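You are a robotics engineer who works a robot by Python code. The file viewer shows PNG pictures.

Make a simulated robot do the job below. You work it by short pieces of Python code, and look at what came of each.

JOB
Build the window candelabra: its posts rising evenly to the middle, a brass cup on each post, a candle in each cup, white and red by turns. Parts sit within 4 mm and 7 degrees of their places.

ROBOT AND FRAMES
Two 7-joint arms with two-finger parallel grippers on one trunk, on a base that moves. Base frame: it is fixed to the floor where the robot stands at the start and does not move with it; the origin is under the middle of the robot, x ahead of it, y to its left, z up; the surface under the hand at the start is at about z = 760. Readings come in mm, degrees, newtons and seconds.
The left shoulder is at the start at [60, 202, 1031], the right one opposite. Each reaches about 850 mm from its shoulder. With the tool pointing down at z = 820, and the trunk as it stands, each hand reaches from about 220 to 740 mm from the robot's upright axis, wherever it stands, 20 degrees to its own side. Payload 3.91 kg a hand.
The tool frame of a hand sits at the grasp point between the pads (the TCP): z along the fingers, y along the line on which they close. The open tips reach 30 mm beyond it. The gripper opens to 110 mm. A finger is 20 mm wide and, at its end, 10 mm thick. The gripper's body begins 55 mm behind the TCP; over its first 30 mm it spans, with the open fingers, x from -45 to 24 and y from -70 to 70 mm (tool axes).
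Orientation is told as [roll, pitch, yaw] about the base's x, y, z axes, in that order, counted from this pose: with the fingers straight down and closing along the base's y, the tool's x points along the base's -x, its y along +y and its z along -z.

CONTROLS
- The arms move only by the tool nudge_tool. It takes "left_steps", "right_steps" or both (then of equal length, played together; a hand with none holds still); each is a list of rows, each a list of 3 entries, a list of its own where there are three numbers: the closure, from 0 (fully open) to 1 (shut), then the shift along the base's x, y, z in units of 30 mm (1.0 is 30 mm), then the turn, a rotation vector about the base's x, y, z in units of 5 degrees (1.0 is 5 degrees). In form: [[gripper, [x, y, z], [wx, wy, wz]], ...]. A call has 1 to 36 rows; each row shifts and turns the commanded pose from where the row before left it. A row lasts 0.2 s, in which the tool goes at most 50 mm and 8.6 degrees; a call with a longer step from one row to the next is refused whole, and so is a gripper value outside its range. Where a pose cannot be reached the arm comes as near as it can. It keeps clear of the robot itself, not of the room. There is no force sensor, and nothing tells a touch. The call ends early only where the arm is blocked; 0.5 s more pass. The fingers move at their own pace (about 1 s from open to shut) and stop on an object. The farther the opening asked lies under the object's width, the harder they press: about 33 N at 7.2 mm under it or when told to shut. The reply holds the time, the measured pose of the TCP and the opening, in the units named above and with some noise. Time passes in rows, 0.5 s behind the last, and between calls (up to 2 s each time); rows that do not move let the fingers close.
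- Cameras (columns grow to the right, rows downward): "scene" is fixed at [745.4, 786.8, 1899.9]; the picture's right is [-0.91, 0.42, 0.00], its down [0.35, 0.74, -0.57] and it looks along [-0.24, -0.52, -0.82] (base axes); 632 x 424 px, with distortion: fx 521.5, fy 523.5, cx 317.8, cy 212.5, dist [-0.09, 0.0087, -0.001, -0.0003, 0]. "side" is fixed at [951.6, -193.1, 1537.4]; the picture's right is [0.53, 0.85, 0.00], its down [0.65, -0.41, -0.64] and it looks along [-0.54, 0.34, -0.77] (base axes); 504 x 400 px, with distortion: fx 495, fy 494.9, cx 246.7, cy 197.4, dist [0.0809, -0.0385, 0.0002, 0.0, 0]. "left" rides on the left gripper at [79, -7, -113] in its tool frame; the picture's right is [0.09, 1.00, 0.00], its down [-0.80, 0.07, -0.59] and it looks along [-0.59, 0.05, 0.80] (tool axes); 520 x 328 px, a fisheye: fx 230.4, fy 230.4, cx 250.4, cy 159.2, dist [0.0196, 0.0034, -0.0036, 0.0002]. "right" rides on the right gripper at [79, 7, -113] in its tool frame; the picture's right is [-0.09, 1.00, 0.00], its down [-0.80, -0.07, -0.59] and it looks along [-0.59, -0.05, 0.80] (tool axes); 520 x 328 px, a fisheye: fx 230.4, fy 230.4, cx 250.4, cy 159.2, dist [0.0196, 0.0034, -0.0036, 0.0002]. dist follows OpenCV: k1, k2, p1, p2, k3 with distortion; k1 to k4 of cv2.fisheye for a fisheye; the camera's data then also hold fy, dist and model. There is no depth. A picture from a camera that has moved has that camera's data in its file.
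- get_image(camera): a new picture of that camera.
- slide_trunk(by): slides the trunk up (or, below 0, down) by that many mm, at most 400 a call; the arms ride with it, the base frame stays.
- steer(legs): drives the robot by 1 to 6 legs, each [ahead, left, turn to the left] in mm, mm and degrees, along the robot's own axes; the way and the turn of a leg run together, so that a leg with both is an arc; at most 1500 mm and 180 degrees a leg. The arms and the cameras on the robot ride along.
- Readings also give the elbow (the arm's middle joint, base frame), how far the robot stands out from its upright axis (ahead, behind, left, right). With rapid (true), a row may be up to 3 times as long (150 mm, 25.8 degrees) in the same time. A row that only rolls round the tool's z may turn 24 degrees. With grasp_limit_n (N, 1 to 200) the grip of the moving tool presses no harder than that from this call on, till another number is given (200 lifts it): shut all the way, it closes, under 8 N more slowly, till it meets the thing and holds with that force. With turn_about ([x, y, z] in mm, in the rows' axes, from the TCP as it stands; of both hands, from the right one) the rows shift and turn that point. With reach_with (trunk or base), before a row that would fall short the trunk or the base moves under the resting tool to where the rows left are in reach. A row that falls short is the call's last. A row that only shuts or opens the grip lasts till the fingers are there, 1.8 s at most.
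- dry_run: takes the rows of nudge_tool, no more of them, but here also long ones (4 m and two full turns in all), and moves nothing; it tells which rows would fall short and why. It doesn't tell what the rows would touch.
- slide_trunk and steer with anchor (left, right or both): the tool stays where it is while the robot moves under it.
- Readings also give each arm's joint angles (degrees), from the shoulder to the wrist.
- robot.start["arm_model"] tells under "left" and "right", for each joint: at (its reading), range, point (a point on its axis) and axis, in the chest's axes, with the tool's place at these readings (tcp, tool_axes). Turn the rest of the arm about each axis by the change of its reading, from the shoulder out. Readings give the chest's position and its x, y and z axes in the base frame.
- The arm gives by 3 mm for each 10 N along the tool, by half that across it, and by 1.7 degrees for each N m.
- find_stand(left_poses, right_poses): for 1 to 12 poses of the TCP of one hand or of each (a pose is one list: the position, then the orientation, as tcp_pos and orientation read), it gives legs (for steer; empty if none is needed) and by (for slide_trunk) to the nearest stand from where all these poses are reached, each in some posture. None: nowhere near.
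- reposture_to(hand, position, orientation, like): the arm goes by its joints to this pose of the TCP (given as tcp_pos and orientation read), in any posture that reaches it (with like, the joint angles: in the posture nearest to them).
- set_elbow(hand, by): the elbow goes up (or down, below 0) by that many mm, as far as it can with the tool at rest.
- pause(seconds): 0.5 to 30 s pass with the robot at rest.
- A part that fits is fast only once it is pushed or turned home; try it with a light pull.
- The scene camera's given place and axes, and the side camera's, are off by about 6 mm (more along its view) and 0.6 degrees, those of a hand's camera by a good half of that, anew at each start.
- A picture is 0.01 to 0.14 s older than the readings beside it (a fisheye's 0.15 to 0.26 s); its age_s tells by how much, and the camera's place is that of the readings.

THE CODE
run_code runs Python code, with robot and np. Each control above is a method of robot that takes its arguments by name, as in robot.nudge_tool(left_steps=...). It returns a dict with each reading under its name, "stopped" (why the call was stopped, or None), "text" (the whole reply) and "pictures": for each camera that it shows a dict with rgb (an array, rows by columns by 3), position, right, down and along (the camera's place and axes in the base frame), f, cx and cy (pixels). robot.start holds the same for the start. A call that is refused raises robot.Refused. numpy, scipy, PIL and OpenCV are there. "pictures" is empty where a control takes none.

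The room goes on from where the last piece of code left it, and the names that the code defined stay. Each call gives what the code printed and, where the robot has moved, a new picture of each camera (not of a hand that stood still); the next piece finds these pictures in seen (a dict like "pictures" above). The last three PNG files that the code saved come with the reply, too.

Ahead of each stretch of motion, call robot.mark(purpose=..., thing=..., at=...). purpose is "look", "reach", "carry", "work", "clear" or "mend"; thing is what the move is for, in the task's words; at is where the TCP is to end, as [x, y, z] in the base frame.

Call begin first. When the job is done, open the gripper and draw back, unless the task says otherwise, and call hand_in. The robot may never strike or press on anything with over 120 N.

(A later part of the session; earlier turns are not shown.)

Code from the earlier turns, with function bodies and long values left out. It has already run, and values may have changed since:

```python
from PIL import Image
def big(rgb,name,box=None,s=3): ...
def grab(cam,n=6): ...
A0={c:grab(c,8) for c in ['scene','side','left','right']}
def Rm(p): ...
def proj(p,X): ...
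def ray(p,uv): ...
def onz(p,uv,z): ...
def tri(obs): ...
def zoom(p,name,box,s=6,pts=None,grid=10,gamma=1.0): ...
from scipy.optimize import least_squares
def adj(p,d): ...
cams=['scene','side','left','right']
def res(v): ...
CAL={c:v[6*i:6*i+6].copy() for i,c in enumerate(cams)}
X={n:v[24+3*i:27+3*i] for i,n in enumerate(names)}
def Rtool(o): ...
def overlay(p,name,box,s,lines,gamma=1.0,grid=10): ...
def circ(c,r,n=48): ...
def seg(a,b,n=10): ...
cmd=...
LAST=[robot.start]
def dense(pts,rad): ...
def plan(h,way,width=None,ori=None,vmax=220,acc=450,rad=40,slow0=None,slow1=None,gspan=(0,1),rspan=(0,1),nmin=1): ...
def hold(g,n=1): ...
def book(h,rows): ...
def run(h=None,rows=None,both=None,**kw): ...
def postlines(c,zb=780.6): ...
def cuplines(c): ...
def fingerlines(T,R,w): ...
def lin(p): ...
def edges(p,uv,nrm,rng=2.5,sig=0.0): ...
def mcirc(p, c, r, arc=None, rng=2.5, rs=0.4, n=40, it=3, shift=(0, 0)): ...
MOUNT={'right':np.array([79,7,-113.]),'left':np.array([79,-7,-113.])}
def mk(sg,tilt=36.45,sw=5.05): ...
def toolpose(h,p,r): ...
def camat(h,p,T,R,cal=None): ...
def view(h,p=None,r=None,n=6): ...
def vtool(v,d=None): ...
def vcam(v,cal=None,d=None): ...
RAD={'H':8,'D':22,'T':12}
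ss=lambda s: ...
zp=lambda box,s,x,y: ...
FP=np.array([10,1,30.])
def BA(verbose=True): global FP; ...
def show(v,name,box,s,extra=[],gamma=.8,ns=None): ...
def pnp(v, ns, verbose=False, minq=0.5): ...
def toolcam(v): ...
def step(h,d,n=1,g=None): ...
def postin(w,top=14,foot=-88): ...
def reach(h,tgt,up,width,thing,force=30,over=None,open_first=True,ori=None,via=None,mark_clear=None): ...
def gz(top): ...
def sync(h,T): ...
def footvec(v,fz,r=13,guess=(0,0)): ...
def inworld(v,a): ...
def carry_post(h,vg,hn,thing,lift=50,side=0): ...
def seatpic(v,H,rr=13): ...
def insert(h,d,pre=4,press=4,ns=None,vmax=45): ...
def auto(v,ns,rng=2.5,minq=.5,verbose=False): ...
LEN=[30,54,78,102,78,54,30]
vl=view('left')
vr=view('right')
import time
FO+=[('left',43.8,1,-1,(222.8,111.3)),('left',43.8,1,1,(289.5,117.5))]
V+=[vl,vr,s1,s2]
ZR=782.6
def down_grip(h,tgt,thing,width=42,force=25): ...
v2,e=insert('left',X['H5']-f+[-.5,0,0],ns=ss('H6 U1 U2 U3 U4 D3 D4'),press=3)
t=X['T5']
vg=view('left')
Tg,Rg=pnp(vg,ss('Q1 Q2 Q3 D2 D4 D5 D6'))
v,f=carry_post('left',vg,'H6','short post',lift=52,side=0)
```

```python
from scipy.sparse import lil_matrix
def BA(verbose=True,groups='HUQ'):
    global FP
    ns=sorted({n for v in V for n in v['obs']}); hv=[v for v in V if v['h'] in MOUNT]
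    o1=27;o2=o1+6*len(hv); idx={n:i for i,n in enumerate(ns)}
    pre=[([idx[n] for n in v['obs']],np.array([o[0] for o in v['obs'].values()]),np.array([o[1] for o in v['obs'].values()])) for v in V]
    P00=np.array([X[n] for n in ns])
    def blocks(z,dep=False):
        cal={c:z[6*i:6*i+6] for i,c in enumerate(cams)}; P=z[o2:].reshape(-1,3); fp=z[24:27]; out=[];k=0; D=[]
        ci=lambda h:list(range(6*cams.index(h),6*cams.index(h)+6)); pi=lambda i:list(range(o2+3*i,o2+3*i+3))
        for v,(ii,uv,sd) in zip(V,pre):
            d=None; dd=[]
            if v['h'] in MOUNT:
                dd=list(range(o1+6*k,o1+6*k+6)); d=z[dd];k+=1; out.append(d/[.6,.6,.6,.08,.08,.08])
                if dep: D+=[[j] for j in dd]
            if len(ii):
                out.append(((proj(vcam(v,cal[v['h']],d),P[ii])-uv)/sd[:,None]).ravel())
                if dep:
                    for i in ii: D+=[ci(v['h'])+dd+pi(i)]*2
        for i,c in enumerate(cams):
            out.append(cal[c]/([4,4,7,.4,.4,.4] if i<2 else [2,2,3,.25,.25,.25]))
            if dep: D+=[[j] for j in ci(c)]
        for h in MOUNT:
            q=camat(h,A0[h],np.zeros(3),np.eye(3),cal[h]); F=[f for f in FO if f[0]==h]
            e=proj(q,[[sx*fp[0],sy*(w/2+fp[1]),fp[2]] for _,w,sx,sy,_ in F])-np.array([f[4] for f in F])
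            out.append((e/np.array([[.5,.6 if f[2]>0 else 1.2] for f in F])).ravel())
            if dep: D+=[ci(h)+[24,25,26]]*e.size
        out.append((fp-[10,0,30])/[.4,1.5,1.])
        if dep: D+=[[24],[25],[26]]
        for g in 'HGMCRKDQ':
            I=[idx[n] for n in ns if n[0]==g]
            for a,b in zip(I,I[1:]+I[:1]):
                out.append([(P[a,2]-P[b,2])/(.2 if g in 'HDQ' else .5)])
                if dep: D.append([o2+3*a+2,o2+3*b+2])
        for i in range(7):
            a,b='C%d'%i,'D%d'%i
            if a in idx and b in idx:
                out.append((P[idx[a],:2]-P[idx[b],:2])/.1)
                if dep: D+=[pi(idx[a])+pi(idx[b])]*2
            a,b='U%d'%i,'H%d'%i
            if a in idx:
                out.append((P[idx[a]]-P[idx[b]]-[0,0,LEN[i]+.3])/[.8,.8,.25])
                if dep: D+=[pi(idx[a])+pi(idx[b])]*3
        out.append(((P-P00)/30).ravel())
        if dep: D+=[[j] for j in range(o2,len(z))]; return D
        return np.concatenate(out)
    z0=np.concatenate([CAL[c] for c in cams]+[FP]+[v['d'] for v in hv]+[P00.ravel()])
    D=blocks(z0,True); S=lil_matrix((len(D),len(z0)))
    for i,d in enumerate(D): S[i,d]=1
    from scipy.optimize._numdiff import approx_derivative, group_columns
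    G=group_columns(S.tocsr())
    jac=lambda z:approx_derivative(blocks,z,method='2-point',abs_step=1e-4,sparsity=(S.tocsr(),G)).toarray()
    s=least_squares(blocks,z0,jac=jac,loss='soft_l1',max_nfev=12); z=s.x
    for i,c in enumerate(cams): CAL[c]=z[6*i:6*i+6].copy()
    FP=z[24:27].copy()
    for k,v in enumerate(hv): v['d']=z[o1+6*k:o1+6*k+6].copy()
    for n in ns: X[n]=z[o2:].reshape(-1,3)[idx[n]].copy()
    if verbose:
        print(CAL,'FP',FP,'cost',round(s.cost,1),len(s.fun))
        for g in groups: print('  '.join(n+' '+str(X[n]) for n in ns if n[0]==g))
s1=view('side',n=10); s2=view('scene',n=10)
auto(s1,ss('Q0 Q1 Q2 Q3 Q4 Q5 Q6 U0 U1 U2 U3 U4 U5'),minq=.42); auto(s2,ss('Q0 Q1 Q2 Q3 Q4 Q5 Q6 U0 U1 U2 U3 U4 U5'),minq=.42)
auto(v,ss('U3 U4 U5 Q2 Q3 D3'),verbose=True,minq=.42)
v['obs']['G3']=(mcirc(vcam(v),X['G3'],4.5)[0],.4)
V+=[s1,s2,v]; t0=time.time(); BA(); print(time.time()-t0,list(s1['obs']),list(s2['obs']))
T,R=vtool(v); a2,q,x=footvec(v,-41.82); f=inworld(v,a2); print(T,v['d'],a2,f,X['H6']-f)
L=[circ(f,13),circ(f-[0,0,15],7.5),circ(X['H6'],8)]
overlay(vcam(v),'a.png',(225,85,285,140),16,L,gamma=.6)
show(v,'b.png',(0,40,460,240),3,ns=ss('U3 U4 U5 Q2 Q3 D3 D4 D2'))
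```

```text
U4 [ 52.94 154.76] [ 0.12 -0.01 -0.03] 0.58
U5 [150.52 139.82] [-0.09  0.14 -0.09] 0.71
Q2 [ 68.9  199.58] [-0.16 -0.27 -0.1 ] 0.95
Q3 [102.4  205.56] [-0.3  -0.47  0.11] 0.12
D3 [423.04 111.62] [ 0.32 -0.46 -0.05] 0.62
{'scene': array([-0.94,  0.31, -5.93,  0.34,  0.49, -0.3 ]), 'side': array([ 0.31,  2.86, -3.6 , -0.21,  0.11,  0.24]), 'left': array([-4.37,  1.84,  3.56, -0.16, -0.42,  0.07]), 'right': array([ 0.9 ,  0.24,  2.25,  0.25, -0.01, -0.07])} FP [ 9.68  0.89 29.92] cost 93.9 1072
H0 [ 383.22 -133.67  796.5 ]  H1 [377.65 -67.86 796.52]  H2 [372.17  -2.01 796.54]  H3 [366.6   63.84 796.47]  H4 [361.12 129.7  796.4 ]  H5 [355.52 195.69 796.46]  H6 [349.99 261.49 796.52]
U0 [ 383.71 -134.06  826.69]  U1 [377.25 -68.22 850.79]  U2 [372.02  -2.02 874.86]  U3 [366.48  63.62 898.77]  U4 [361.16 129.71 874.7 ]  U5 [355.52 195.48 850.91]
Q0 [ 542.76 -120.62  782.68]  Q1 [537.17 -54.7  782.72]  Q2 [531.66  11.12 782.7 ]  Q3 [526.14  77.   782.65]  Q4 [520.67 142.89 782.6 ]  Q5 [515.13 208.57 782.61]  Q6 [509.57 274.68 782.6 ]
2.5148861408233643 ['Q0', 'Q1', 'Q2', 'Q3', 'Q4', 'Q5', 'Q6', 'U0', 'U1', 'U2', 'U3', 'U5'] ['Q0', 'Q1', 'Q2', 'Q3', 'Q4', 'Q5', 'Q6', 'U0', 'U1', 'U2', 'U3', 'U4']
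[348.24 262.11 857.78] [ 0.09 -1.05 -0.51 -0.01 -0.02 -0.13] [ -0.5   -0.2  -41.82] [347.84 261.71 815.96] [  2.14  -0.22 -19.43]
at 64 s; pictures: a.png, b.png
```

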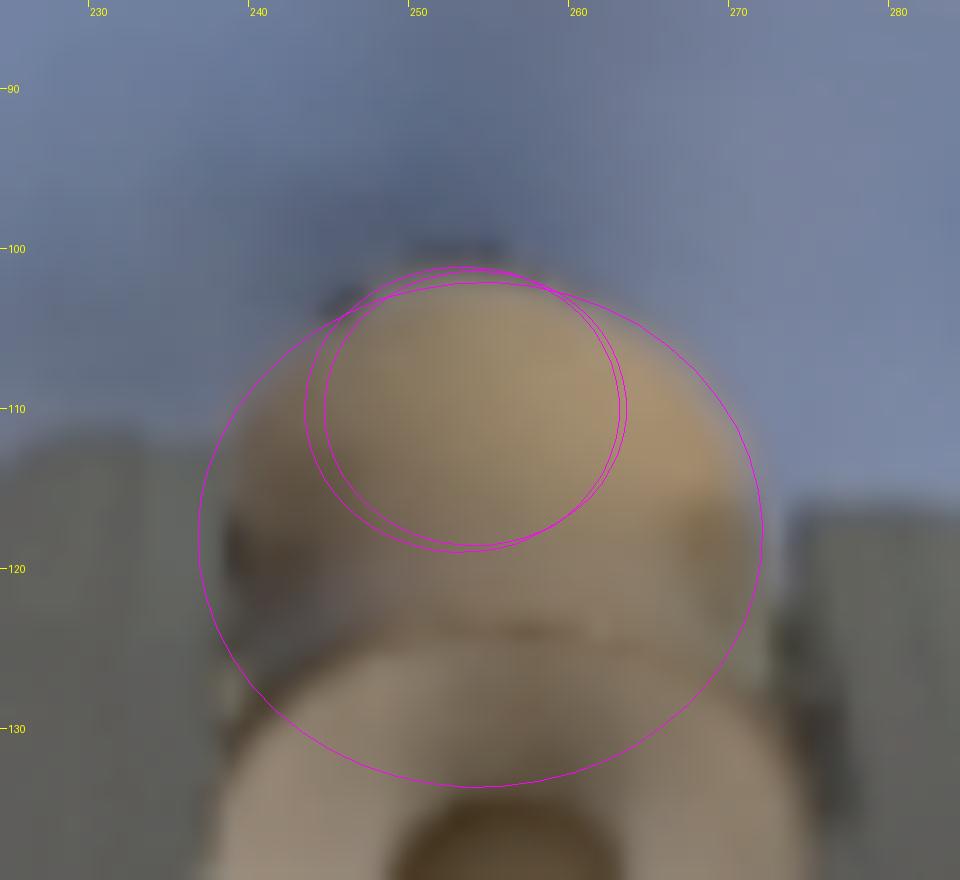

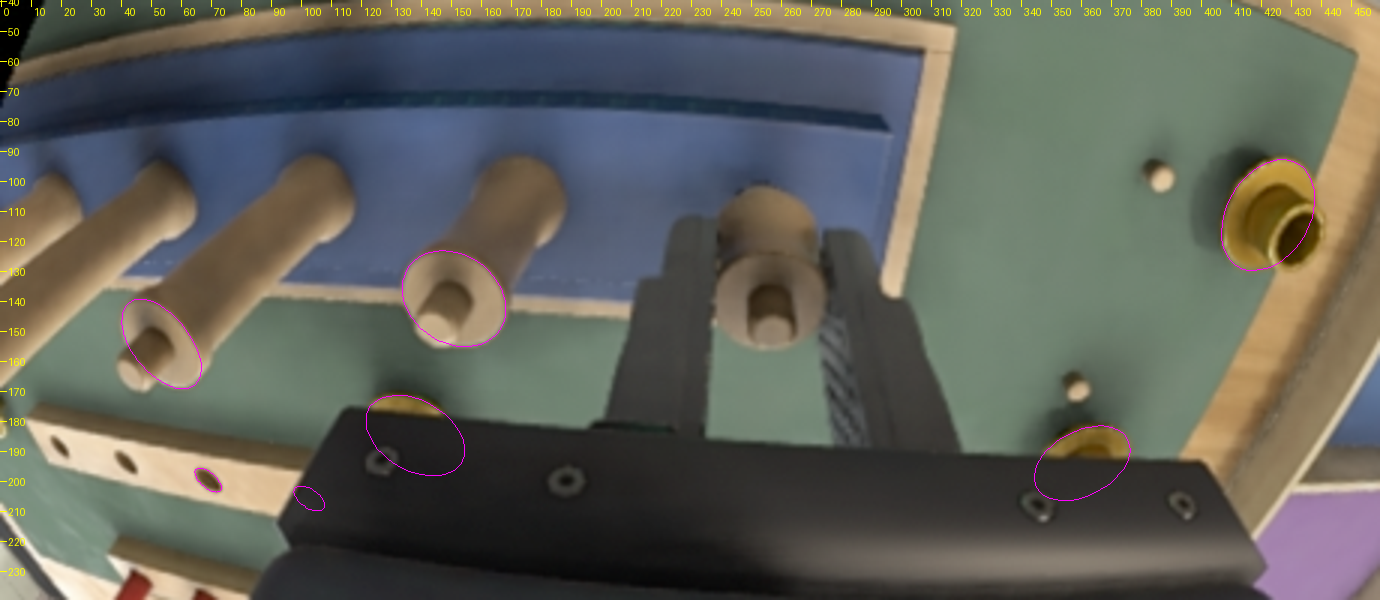

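```python
sync('left',T)
v2,e=insert('left',X['H6']-f+[-.6,-.1,-.5],ns=ss('U3 U4 U5 D3'),press=3); postin(v2,-11.33,-41.82); seatpic(v2,X['H6']); Image.open('a.png').save('c.png')
assert e[2]<2
robot.mark(purpose='clear',thing='short post',at=[350,261,885])
run('left',hold(1-42/110))
vr=view('right'); T,R=pnp(vr,ss('D0 D1 U0 U1 Q1 Q2 Q3')); sync('right',T)
c=cmd['left']['p']; d3=X['D3']; d0=X['D0']
rl=plan('left',[c+[0,0,50],[d3[0],d3[1],888],[d3[0],d3[1],858]],width=42,rad=25)
rr=plan('right',[[d0[0],d0[1],845],[d0[0],d0[1],816]],width=40,vmax=100,rad=6)
rr=rr+hold(rr[-1][0],1)+hold(1.0,max(5,len(rl)-len(rr)+1))
robot.mark(purpose='reach',thing='brass cup',at=[round(d0[0],1),round(d0[1],1),816])
r=run(both={'right':rr,'left':rl},grasp_limit_n=25)
vg=view('right'); Tg,Rg=pnp(vg,ss('U0 U1 Q1 Q2 Q3 Q4'),verbose=True)
vl=view('left'); pnp(vl,ss('D3 D4 U5 U6'),verbose=True)
show(vg,'a.png',(130,0,480,200),4,ns=ss('D0 C0 D1 U0 U1 Q0 Q1 Q2'))
show(vl,'b.png',(0,0,400,200),4,ns=ss('D3 C3 D4 U5 U6 U4'))
```

```text
left 5 rows t 65.7 cmd [349.79 261.79 837.34] meas [351.8, 260.6, 837.6] d [ 2.01 -1.19  0.26] [-0.1, 0.1, 4.7] w 22.4  
pnp 3 d [-0.66  0.48 -1.06 -0.01 -0.   -0.01] rms 0.09 T [351.02 260.57 836.51] T-cmd [ 1.23 -1.22 -0.83] [-0.11  0.02  4.64]
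TCP - expected seat [ 1.23 -1.22 -1.33]
[(array([256.42, 139.89]), 0.5, array([ -0.69,   0.34, -11.33])), (array([255.53, 119.28]), 0.48, array([  0.08,   0.59, -41.82]))]
left 1 rows t 66.6 cmd [349.79 261.79 837.34] meas [352.4, 259.8, 838.4] d [ 2.61 -1.99  1.06] [-0.2, 0.0, 4.7] w 42.3  
pnp 7 d [ 0.3   0.23 -0.49 -0.04 -0.01 -0.06] rms 0.08 T [ 448.53 -219.01  857.96] T-cmd [-0.11 -0.05  0.02] [0.1  0.06 4.62]
right 10 rows t 68.8 cmd [ 448.51 -217.61  816.  ] meas [448.6, -216.4, 816.0] d [0.09 1.21 0.  ] [0.0, -0.1, 4.9] w 25.1  
left 10 rows t 68.8 cmd [317.51 439.07 858.  ] meas [319.6, 437.7, 859.9] d [ 2.09 -1.37  1.9 ] [-0.2, 0.0, 4.7] w 42.3  
U0 [416.32  58.9 ] [-0.01  0.08 -0.24] 0.66
Q1 [398.99 201.36] [-0.17 -0.24  0.13] 0.3
Q2 [441.32 193.95] [-0.04 -0.1  -0.  ] 0.95
Q3 [473.4  187.28] [-0.    0.02 -0.03] 0.95
Q4 [497.71 181.43] [ 0.07 -0.02 -0.12] 0.94
pnp 4 d [-0.36 -1.24  0.11  0.01 -0.03 -0.03] rms 0.06 T [ 448.52 -217.69  816.  ] T-cmd [ 0.01 -0.08 -0.  ] [-0.05 -0.15  4.88]
D3 [255.82  98.14] [-0.01 -0.4   0.05] 0.79
D4 [218.46 195.34] [ 1.91  0.65 -0.01] 0.11
U6 [ 57.04 131.61] [-0.1  -0.26 -0.12] 0.55
pnp 2 d [-0.25  0.22 -0.89  0.03 -0.   -0.03] rms 0.11 T [319.74 437.97 859.76] T-cmd [ 2.23 -1.1   1.76] [-0.18 -0.1   4.63]
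at 69 s; pictures: scene, right, left, side, c.png, a.png, b.png
```

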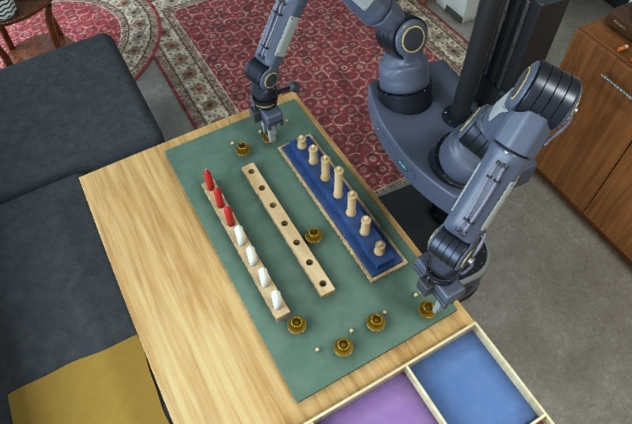

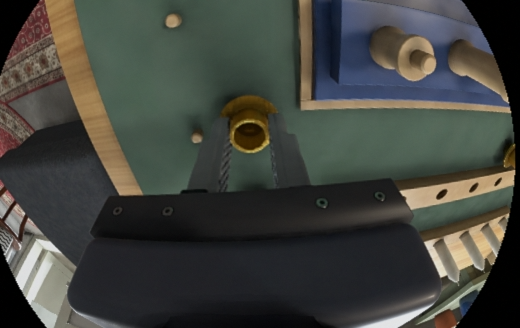

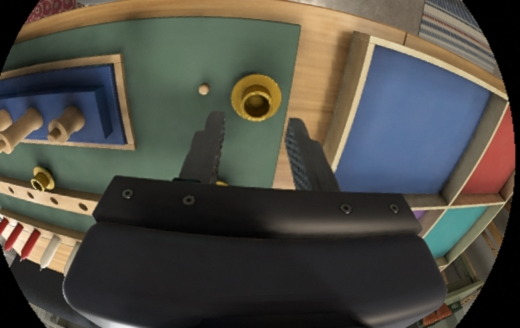

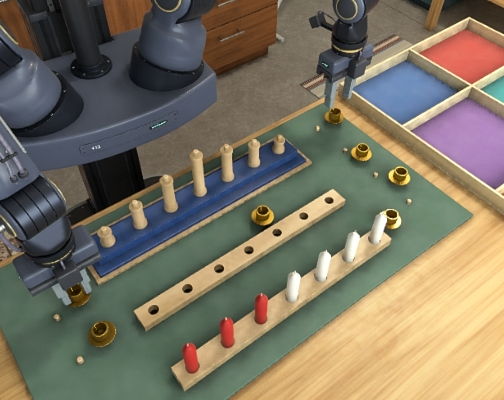

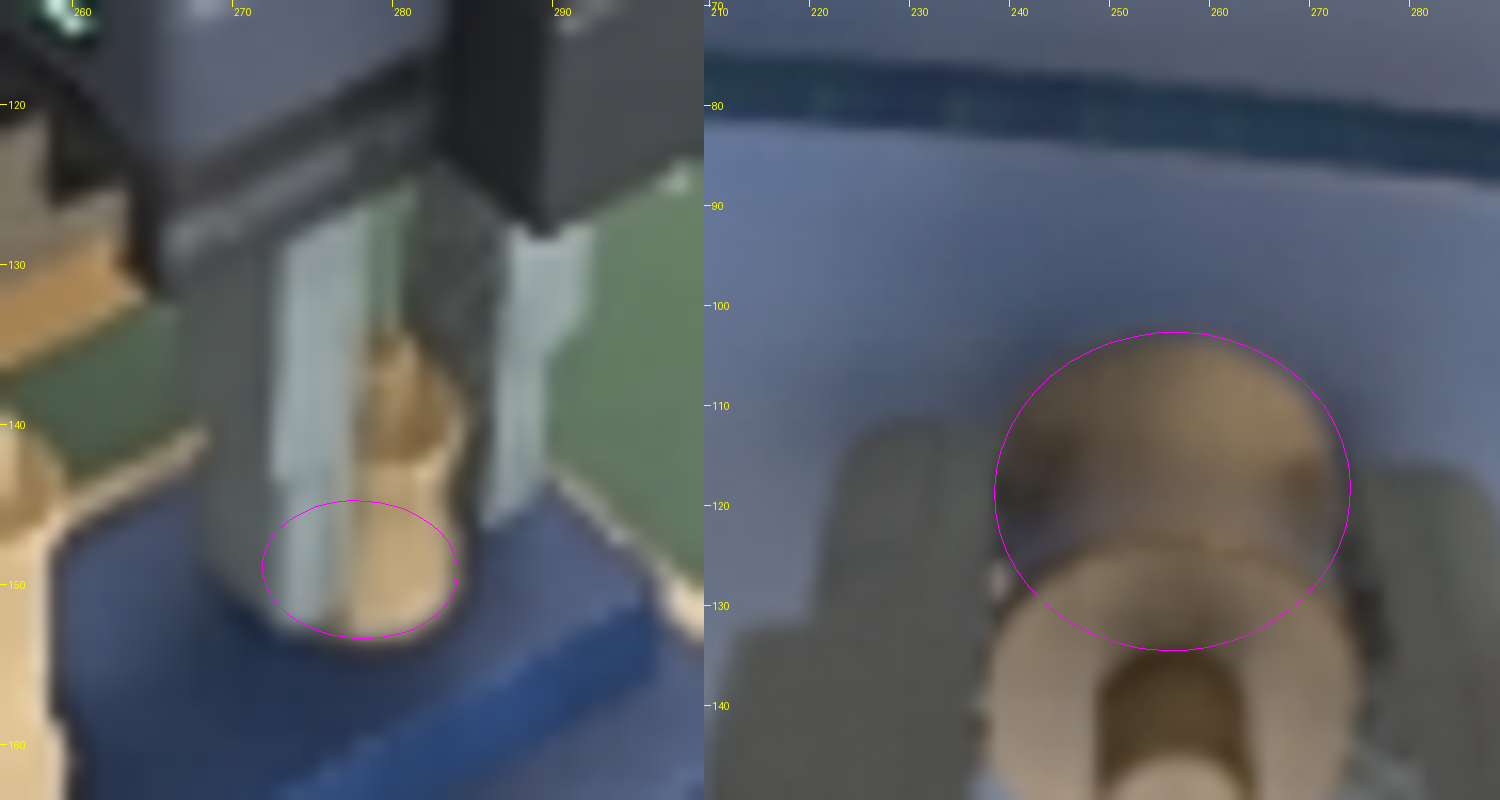

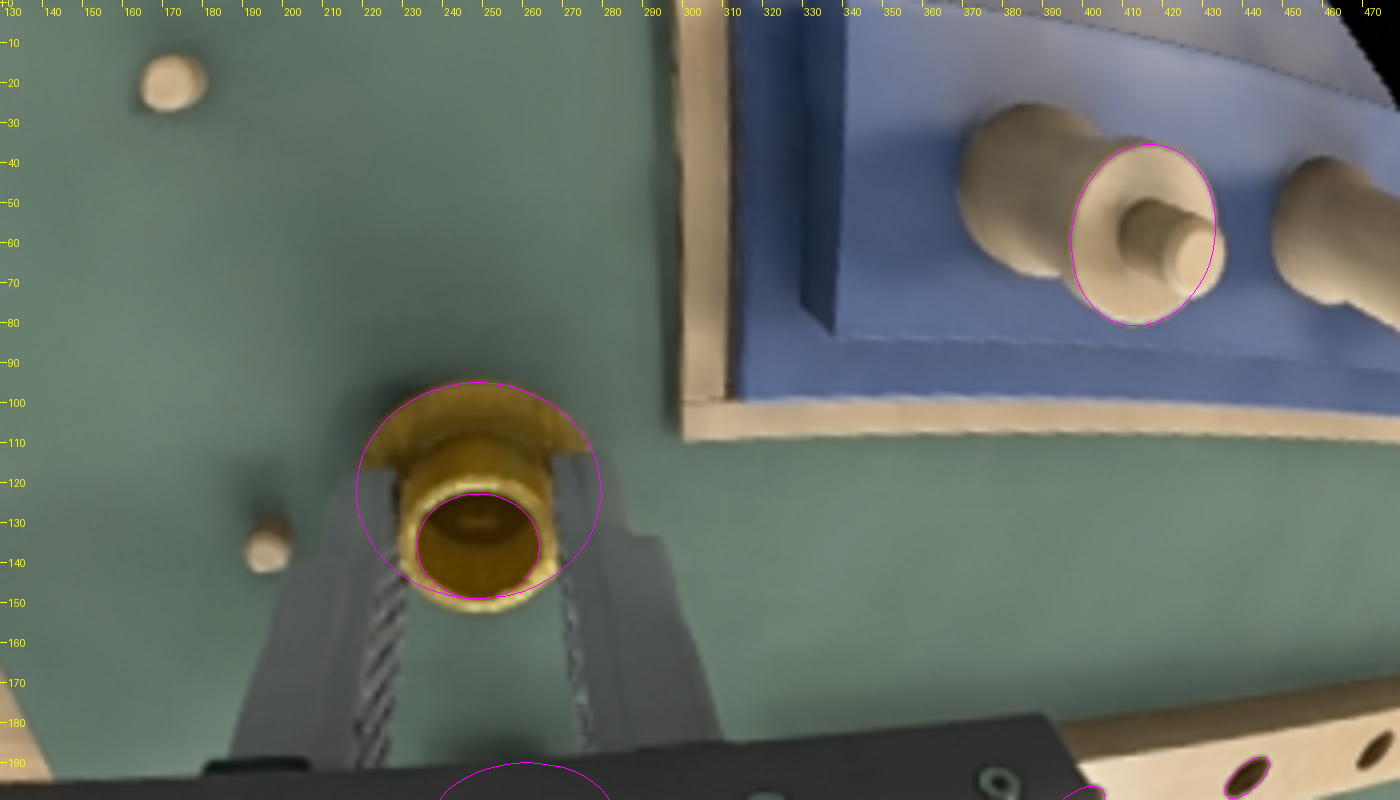

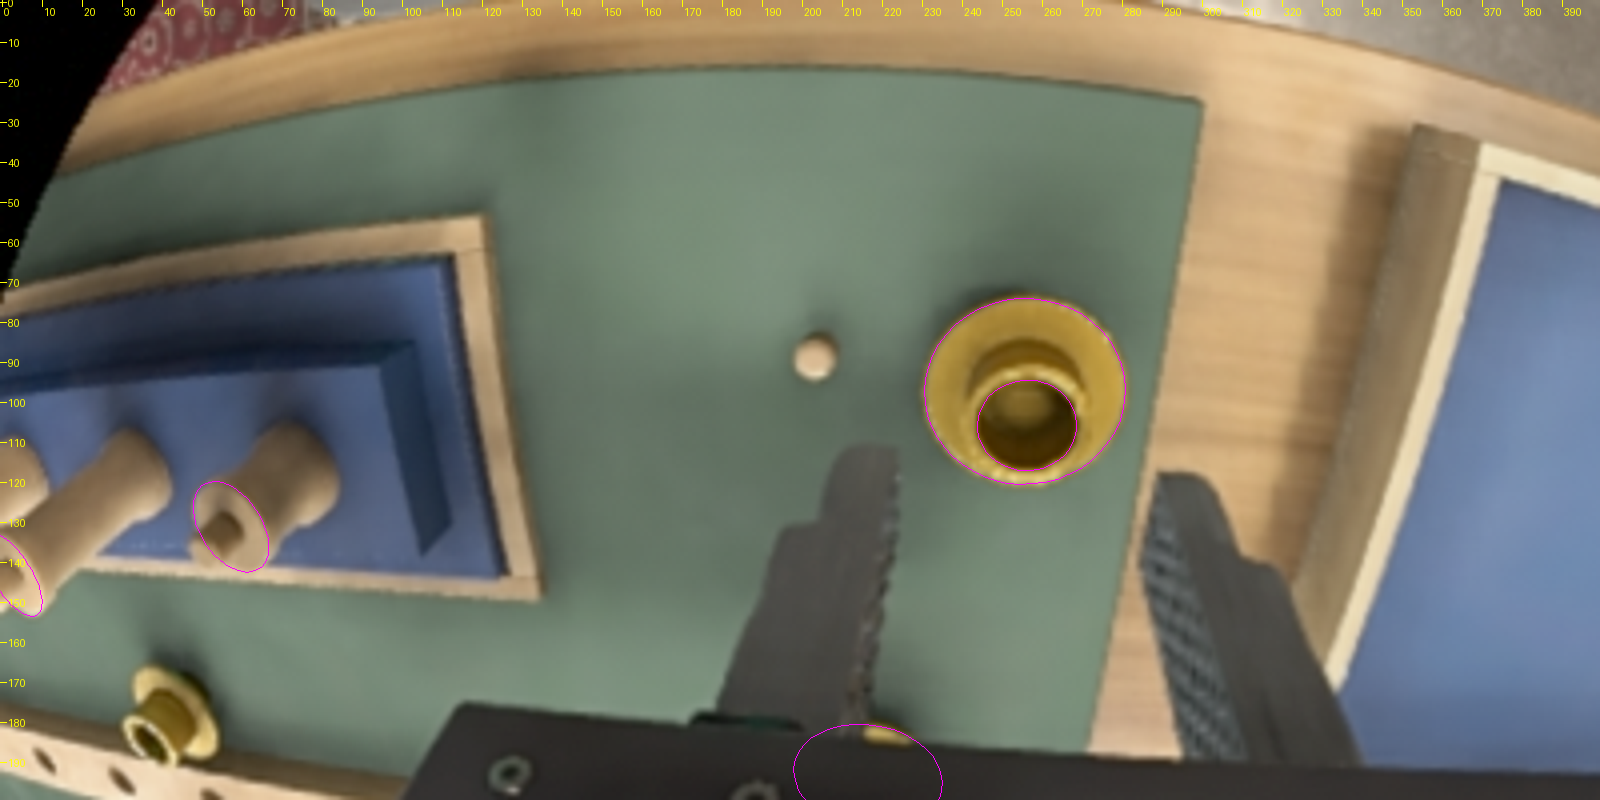

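```python
s1=view('side',n=10); s2=view('scene',n=10)
US=['U%d'%i for i in range(7)]; QS=['Q%d'%i for i in range(7)]
auto(s1,QS+US,minq=.42); auto(s2,QS+US,minq=.42)
vg['obs']['G0']=(zp((130,0),4,167,85),.4); vg['obs']['G1']=(zp((130,0),4,267,553),.4)
vl['obs']['G3']=(zp((0,0),4,814,361),.4); vl['obs']['M1']=(zp((0,0),4,1204,101),.4); auto(vl,ss('Q3 Q4 Q5 Q2'))
V+=[s1,s2,vg,vl]; BA(groups='UDG')
ZM=764.4; HD=X['D0'][2]-ZM; HC=X['C0'][2]-ZM; print(HD,HC)
def cupvec(v,zb,guess=(0,0)):
    # zb: cup bottom height relative to the TCP; returns the centre of the cup's bottom in the hand frame
    p=toolcam(v)
    u,x,q,sd=mcirc(p,[guess[0],guess[1],zb+HC],10.2,rng=3,rs=.4); a=onz(p,u,zb+HC)[0]
    u2,x2,q2,sd=mcirc(p,[a[0],a[1],zb+HD],22.3,arc=(0,62),rng=2.5,rs=.12); b=onz(p,u2,zb+HD)[0]
    print('  rim',a,round(x[2],2),round(q,2),'dish',b,round(q2,2))
    m=.5*(a+b); m[2]=zb
    return m
def carry_cup(h,vg,i,via,ns,hov=15.5):
    Tg,Rg=vtool(vg); sync(h,Tg); zb=ZM-Tg[2]; a=cupvec(vg,zb); U=X['U%d'%i]
    off=inworld(vg,a)-Tg; t=U+[0,0,hov]-off
    robot.mark(purpose='carry',thing='brass cup',at=(U-off).round(1).tolist())
    zt=t[2]+22
    way=[[Tg[0],Tg[1],via[0]]]+[[t[0]+dx,t[1]+dy,zt+dz] for dx,dy,dz in via[1:]]+[[t[0],t[1],zt],t]
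    run(h,plan(h,way,rad=[35]+[45]*(len(via)-1)+[14],slow1=(12,60))+hold(1,2))
    v=view(h); T,R=pnp(v,ns,minq=.45); sync(h,T); print(list(v['obs']))
    a2=cupvec(v,zb,a[:2]); f=inworld(v,a2); print('cup bottom',f,'post',U,'corr',U-f)
    cuppic(v,f,U)
    return v,f,zb
def cuppic(v,f,U,name='a.png'):
    L=[circ(f+[0,0,HD],22),circ(f+[0,0,HC],10),circ(U,12)]
    im=Image.new('RGB',(1600,1300))
    for k,c in enumerate(['side','scene']):
        sv=view(c); u=proj(vcam(sv),f)[0].astype(int)
        im.paste(overlay(vcam(sv),None,(u[0]-25,u[1]-25,u[0]+25,u[1]+19),16,L,gamma=.8),(800*k,0))
    L+=[circ(X[n],RAD[n[0]]) for n in v['obs'] if n[0] in RAD]
    im.paste(overlay(vcam(v),None,(50,50,450,200),4,L,gamma=.7),(0,704)); im.save(name)
v,f,zb=carry_cup('right',vg,0,[895],ss('U1 U2 U3 D1 D2 Q1 Q2 Q3 Q4 Q5'))
```

```text
{'scene': array([-1.43,  0.19, -5.76,  0.34,  0.47, -0.29]), 'side': array([ 0.49,  2.76, -3.33, -0.21,  0.12,  0.25]), 'left': array([-4.37,  1.89,  3.59, -0.18, -0.42,  0.07]), 'right': array([ 0.88,  0.16,  2.23,  0.29, -0.01, -0.07])} FP [ 9.67  0.89 29.91] cost 105.4 1174
U0 [ 383.84 -133.94  826.83]  U1 [377.36 -68.15 850.85]  U2 [372.06  -1.99 874.98]  U3 [366.67  63.66 898.82]  U4 [361.25 129.75 874.87]  U5 [355.91 195.35 850.77]  U6 [350.2  261.11 826.89]
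D0 [ 448.51 -217.44  780.96]  D1 [ 536.58 -207.4   780.97]  D2 [472.55 142.14 781.06]  D3 [317.54 438.99 780.96]  D4 [440.97 415.47 780.89]  D5 [534.3  436.15 780.89]  D6 [607.52 343.65 780.94]
G0 [ 374.58 -266.72  774.16]  G1 [ 464.27 -259.25  774.09]  G2 [ 554.16 -251.65  774.14]  G3 [319.47 391.37 774.3 ]  G4 [408.53 398.96 774.27]  G5 [498.78 406.35 774.21]  G6 [588.72 413.8  774.22]
16.55760097440475 34.11386692125291
  rim [ -0.46   0.16 -17.4 ] 0.21 0.77 dish [  0.05   0.09 -34.96] 0.77
right 10 rows t 71.0 cmd [ 383.9  -134.    893.84] meas [382.5, -132.5, 895.2] d [-1.4   1.5   1.36] [0.0, -0.1, 4.9] w 25.1  
pnp 6 d [ 0.13 -0.27 -0.93 -0.02  0.   -0.01] rms 0.1 T [ 383.38 -133.73  893.88] T-cmd [-0.51  0.27  0.04] [-0.09 -0.09  4.91]
['U1', 'U2', 'U3', 'D2', 'Q4', 'Q5']
  rim [ -0.48   0.14 -17.4 ] 0.13 0.75 dish [  0.17  -0.02 -34.96] 0.71
cup bottom [ 383.3  -133.75  842.37] post [ 383.84 -133.94  826.83] corr [  0.54  -0.19 -15.54]
at 71 s; pictures: scene, right, side, a.png
```

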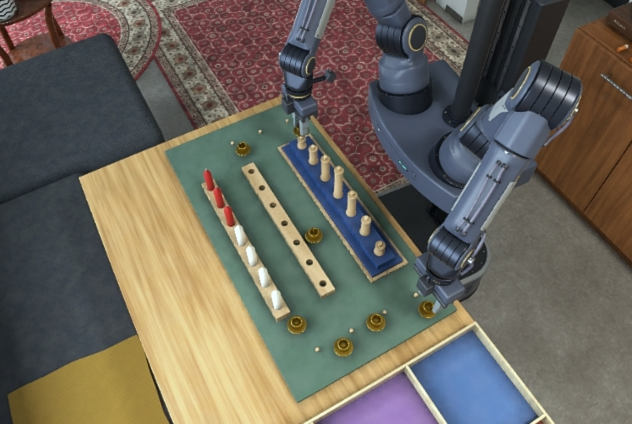

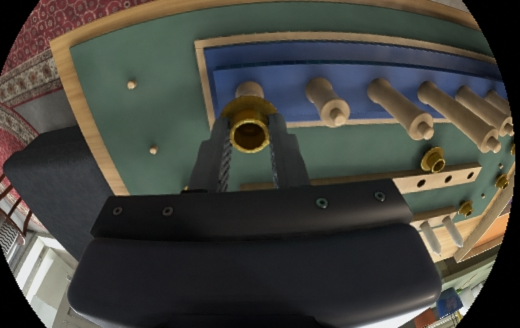

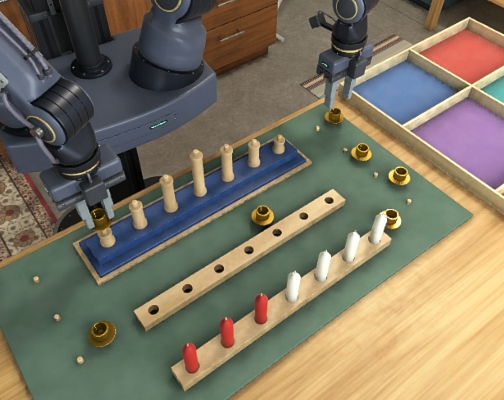

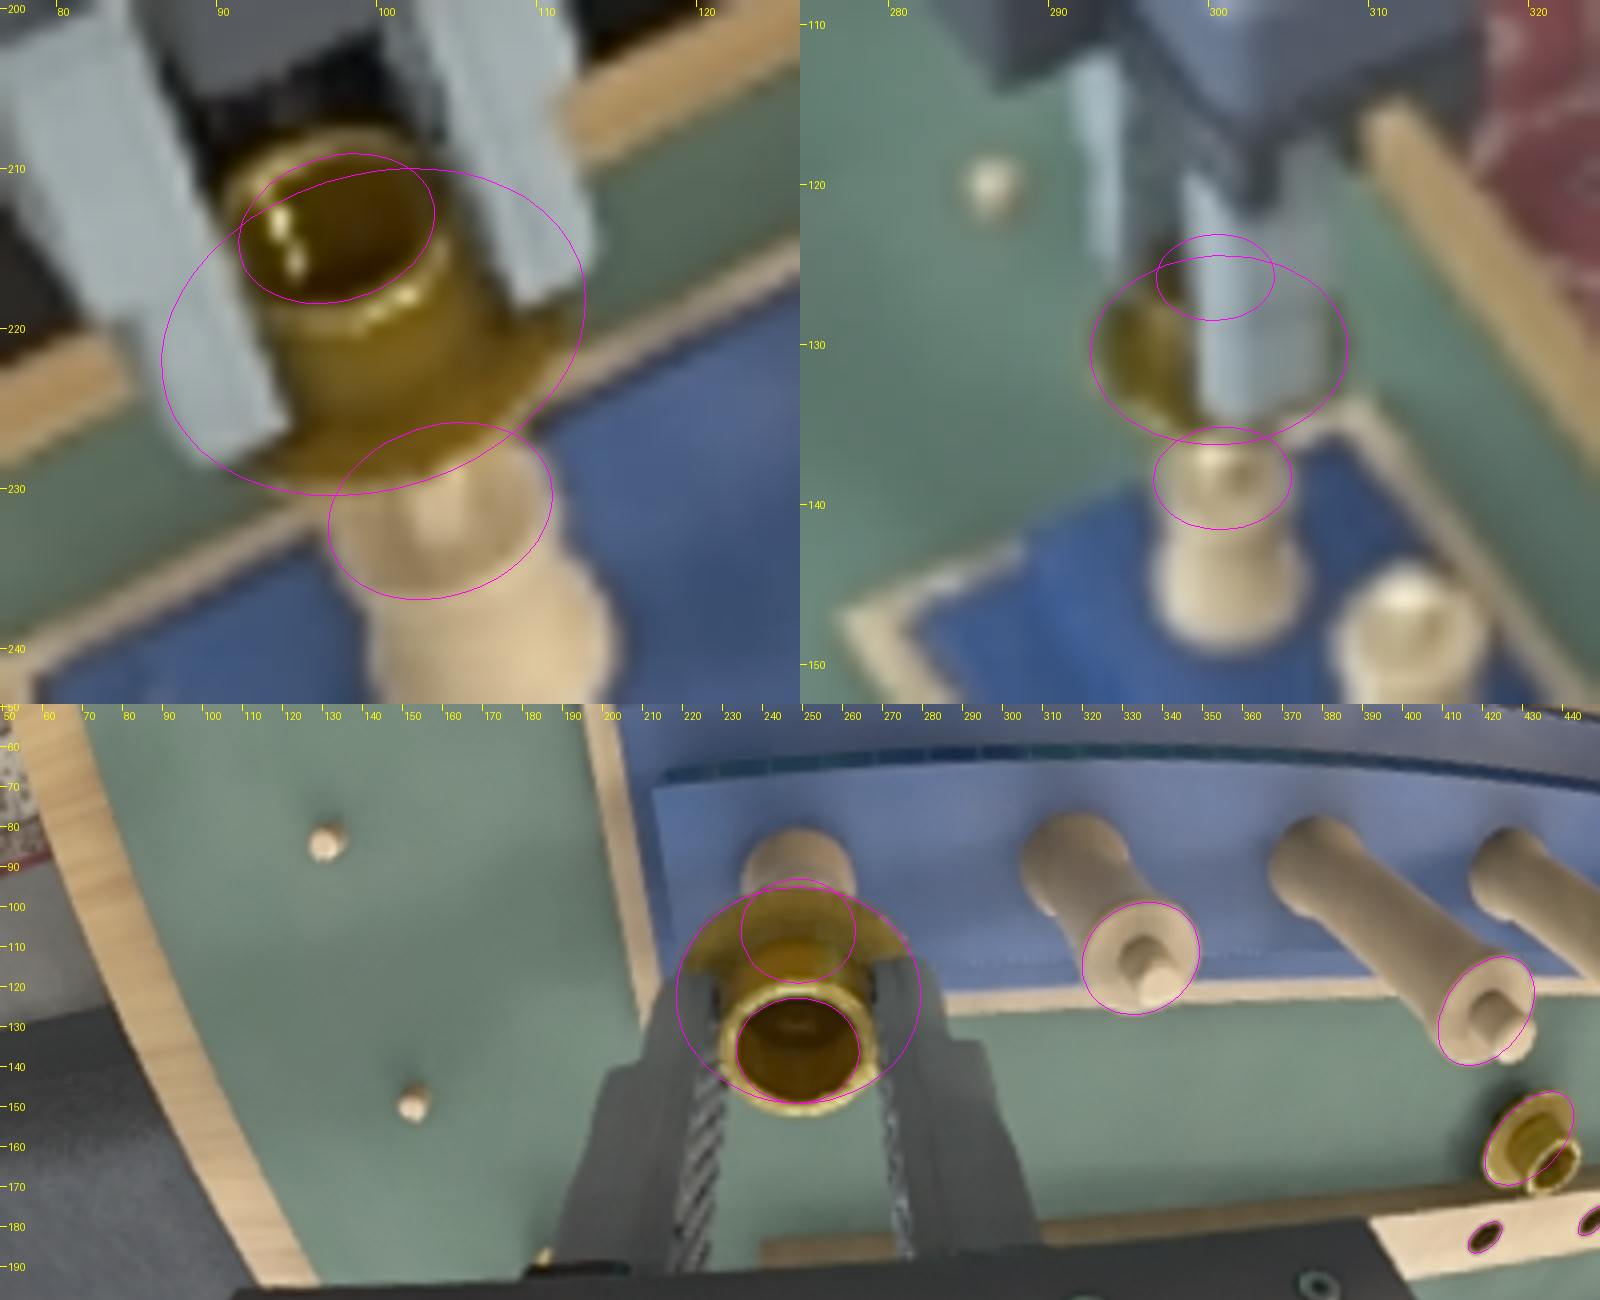

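```python
V.append(v)
NS=ss('U1 U2 U3 D2 Q4 Q5')
v2,e=insert('right',X['U0']-f+[-.2,0,0],ns=NS,press=5,pre=3,vmax=35)
a2=cupvec(v2,zb); f2=inworld(v2,a2); print(f2,X['U0']); cuppic(v2,f2,X['U0'])
```

```text
right 6 rows t 72.7 cmd [ 383.72 -133.91  877.84] meas [382.3, -133.3, 877.7] d [-1.42  0.61 -0.14] [0.0, -0.1, 4.9] w 25.1  
pnp 6 d [ 1.06 -1.09 -1.12 -0.01  0.02 -0.04] rms 0.18 T [ 384.01 -134.32  877.09] T-cmd [ 0.29 -0.41 -0.75] [-0.09 -0.07  4.87]
TCP - expected seat [ 0.29 -0.41 -1.25]
  rim [ -0.47   0.15 -17.4 ] 0.15 0.75 dish [  0.18   0.05 -34.96] 0.61
[ 383.92 -134.32  825.58] [ 383.84 -133.94  826.83]
at 73 s; pictures: scene, right, side, a.png
```

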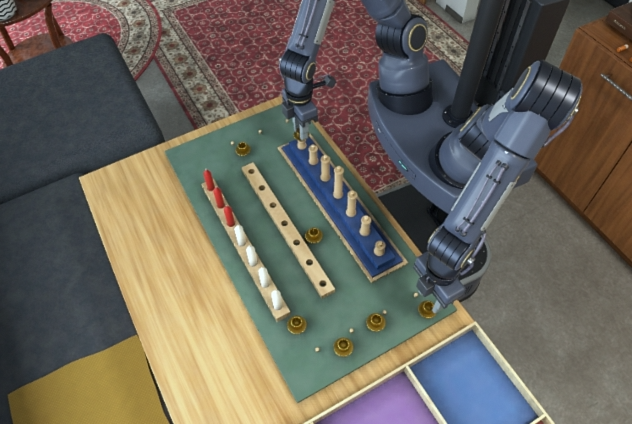

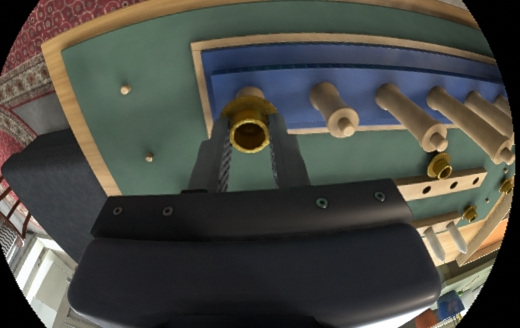

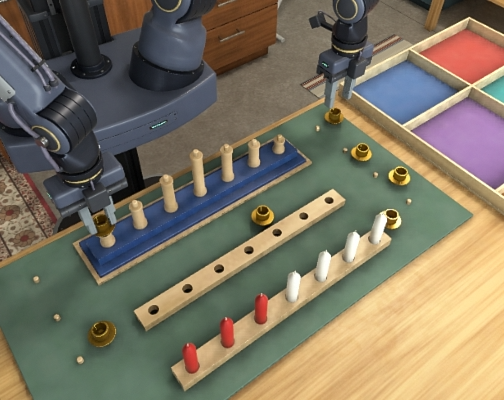

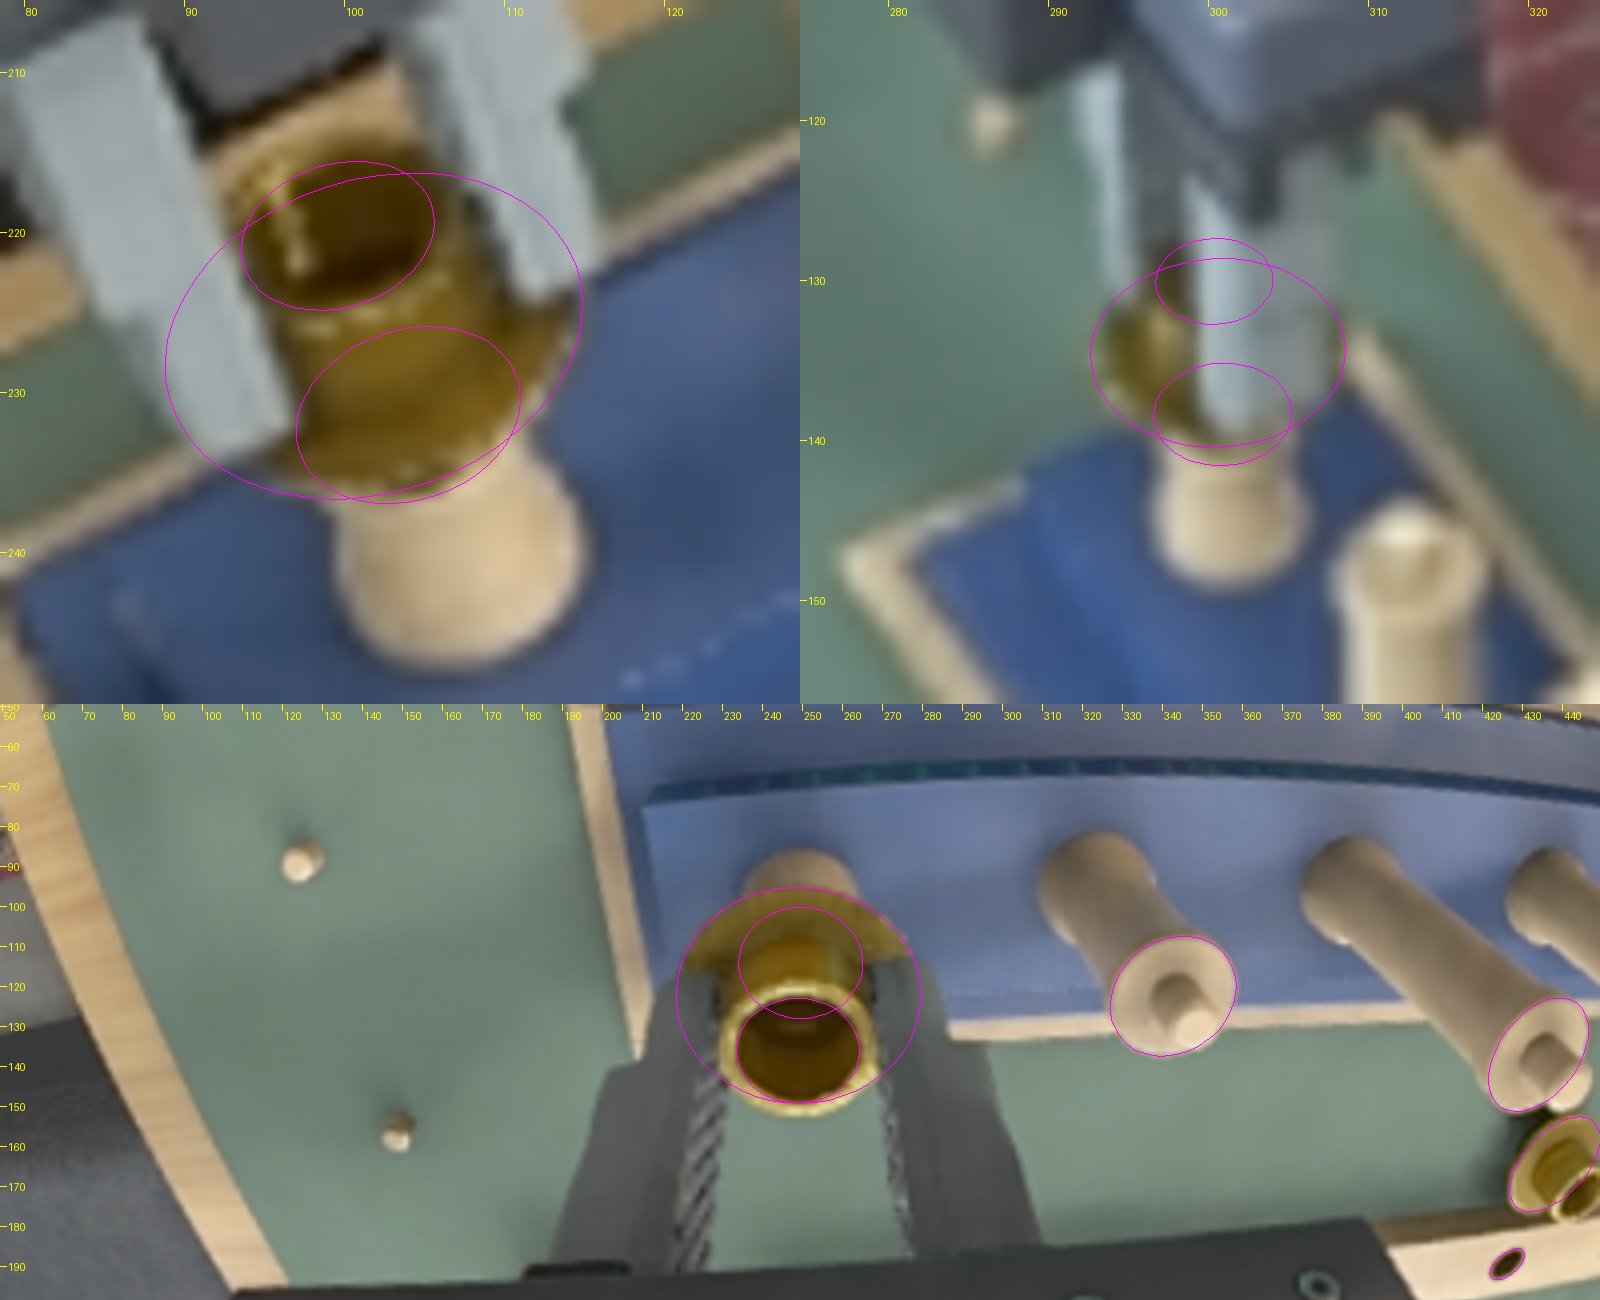

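```python
RAD.update({'E':22.2,'S':10.2})
def placed_cup(i):
    X['E%d'%i]=X['U%d'%i]+[0,0,HD]; X['S%d'%i]=X['U%d'%i]+[0,0,HC]
placed_cup(0)
t=X['D1']
r=reach('right',[t[0]-.5,t[1],816],30,40,'brass cup',over=868,mark_clear='brass cup',force=25)
vg=view('right'); Tg,Rg=pnp(vg,ss('Q0 Q1 Q2 Q3 Q4 D2')); print(list(vg['obs']))
show(vg,'b.png',(130,0,480,200),4,ns=ss('D1 C1 Q0 Q1 Q2 Q3'))
assert 24<LAST[0]['right_gripper_width']<27
V.append(vg)
v,f,zb=carry_cup('right',vg,1,[905,(60,-10,0)],ss('U2 U3 U4 D2 Q3 Q4 Q5 Q6'))
```

```text
right 1 rows t 73.4 cmd [ 383.72 -133.91  877.84] meas [383.0, -134.3, 878.7] d [-0.72 -0.39  0.86] [-0.1, -0.2, 4.9] w 40.1  
right 9 rows t 76.5 cmd [ 536.08 -207.4   816.  ] meas [536.6, -208.1, 815.4] d [ 0.52 -0.7  -0.6 ] [-0.3, -0.1, 4.8] w 24.9  
pnp 4 d [ 1.09 -0.73  1.53  0.02 -0.    0.02] rms 0.04 T [ 537.66 -208.98  816.8 ] T-cmd [ 1.57 -1.58  0.8 ] [-0.26 -0.15  4.81]
['Q0', 'Q1', 'Q2', 'Q3']
  rim [ -0.54   0.12 -18.28] 0.3 0.74 dish [ -0.2    0.03 -35.84] 0.75
right 13 rows t 79.2 cmd [377.58 -67.97 918.75] meas [377.1, -64.6, 917.9] d [-0.48  3.37 -0.85] [-0.3, -0.1, 4.8] w 24.9  
pnp 8 d [-0.41  0.15  0.   -0.    0.04  0.05] rms 0.2 T [376.9  -65.2  917.93] T-cmd [-0.67  2.77 -0.81] [-0.3  -0.05  4.88]
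['U2', 'U3', 'U4', 'D2', 'Q3', 'Q4', 'Q5', 'Q6']
  rim [ -0.52   0.07 -18.28] 0.25 0.73 dish [ -0.17  -0.14 -35.84] 0.7
cup bottom [376.63 -65.53 865.54] post [377.36 -68.15 850.85] corr [  0.73  -2.62 -14.69]
at 79 s; pictures: scene, right, side, b.png, a.png
```

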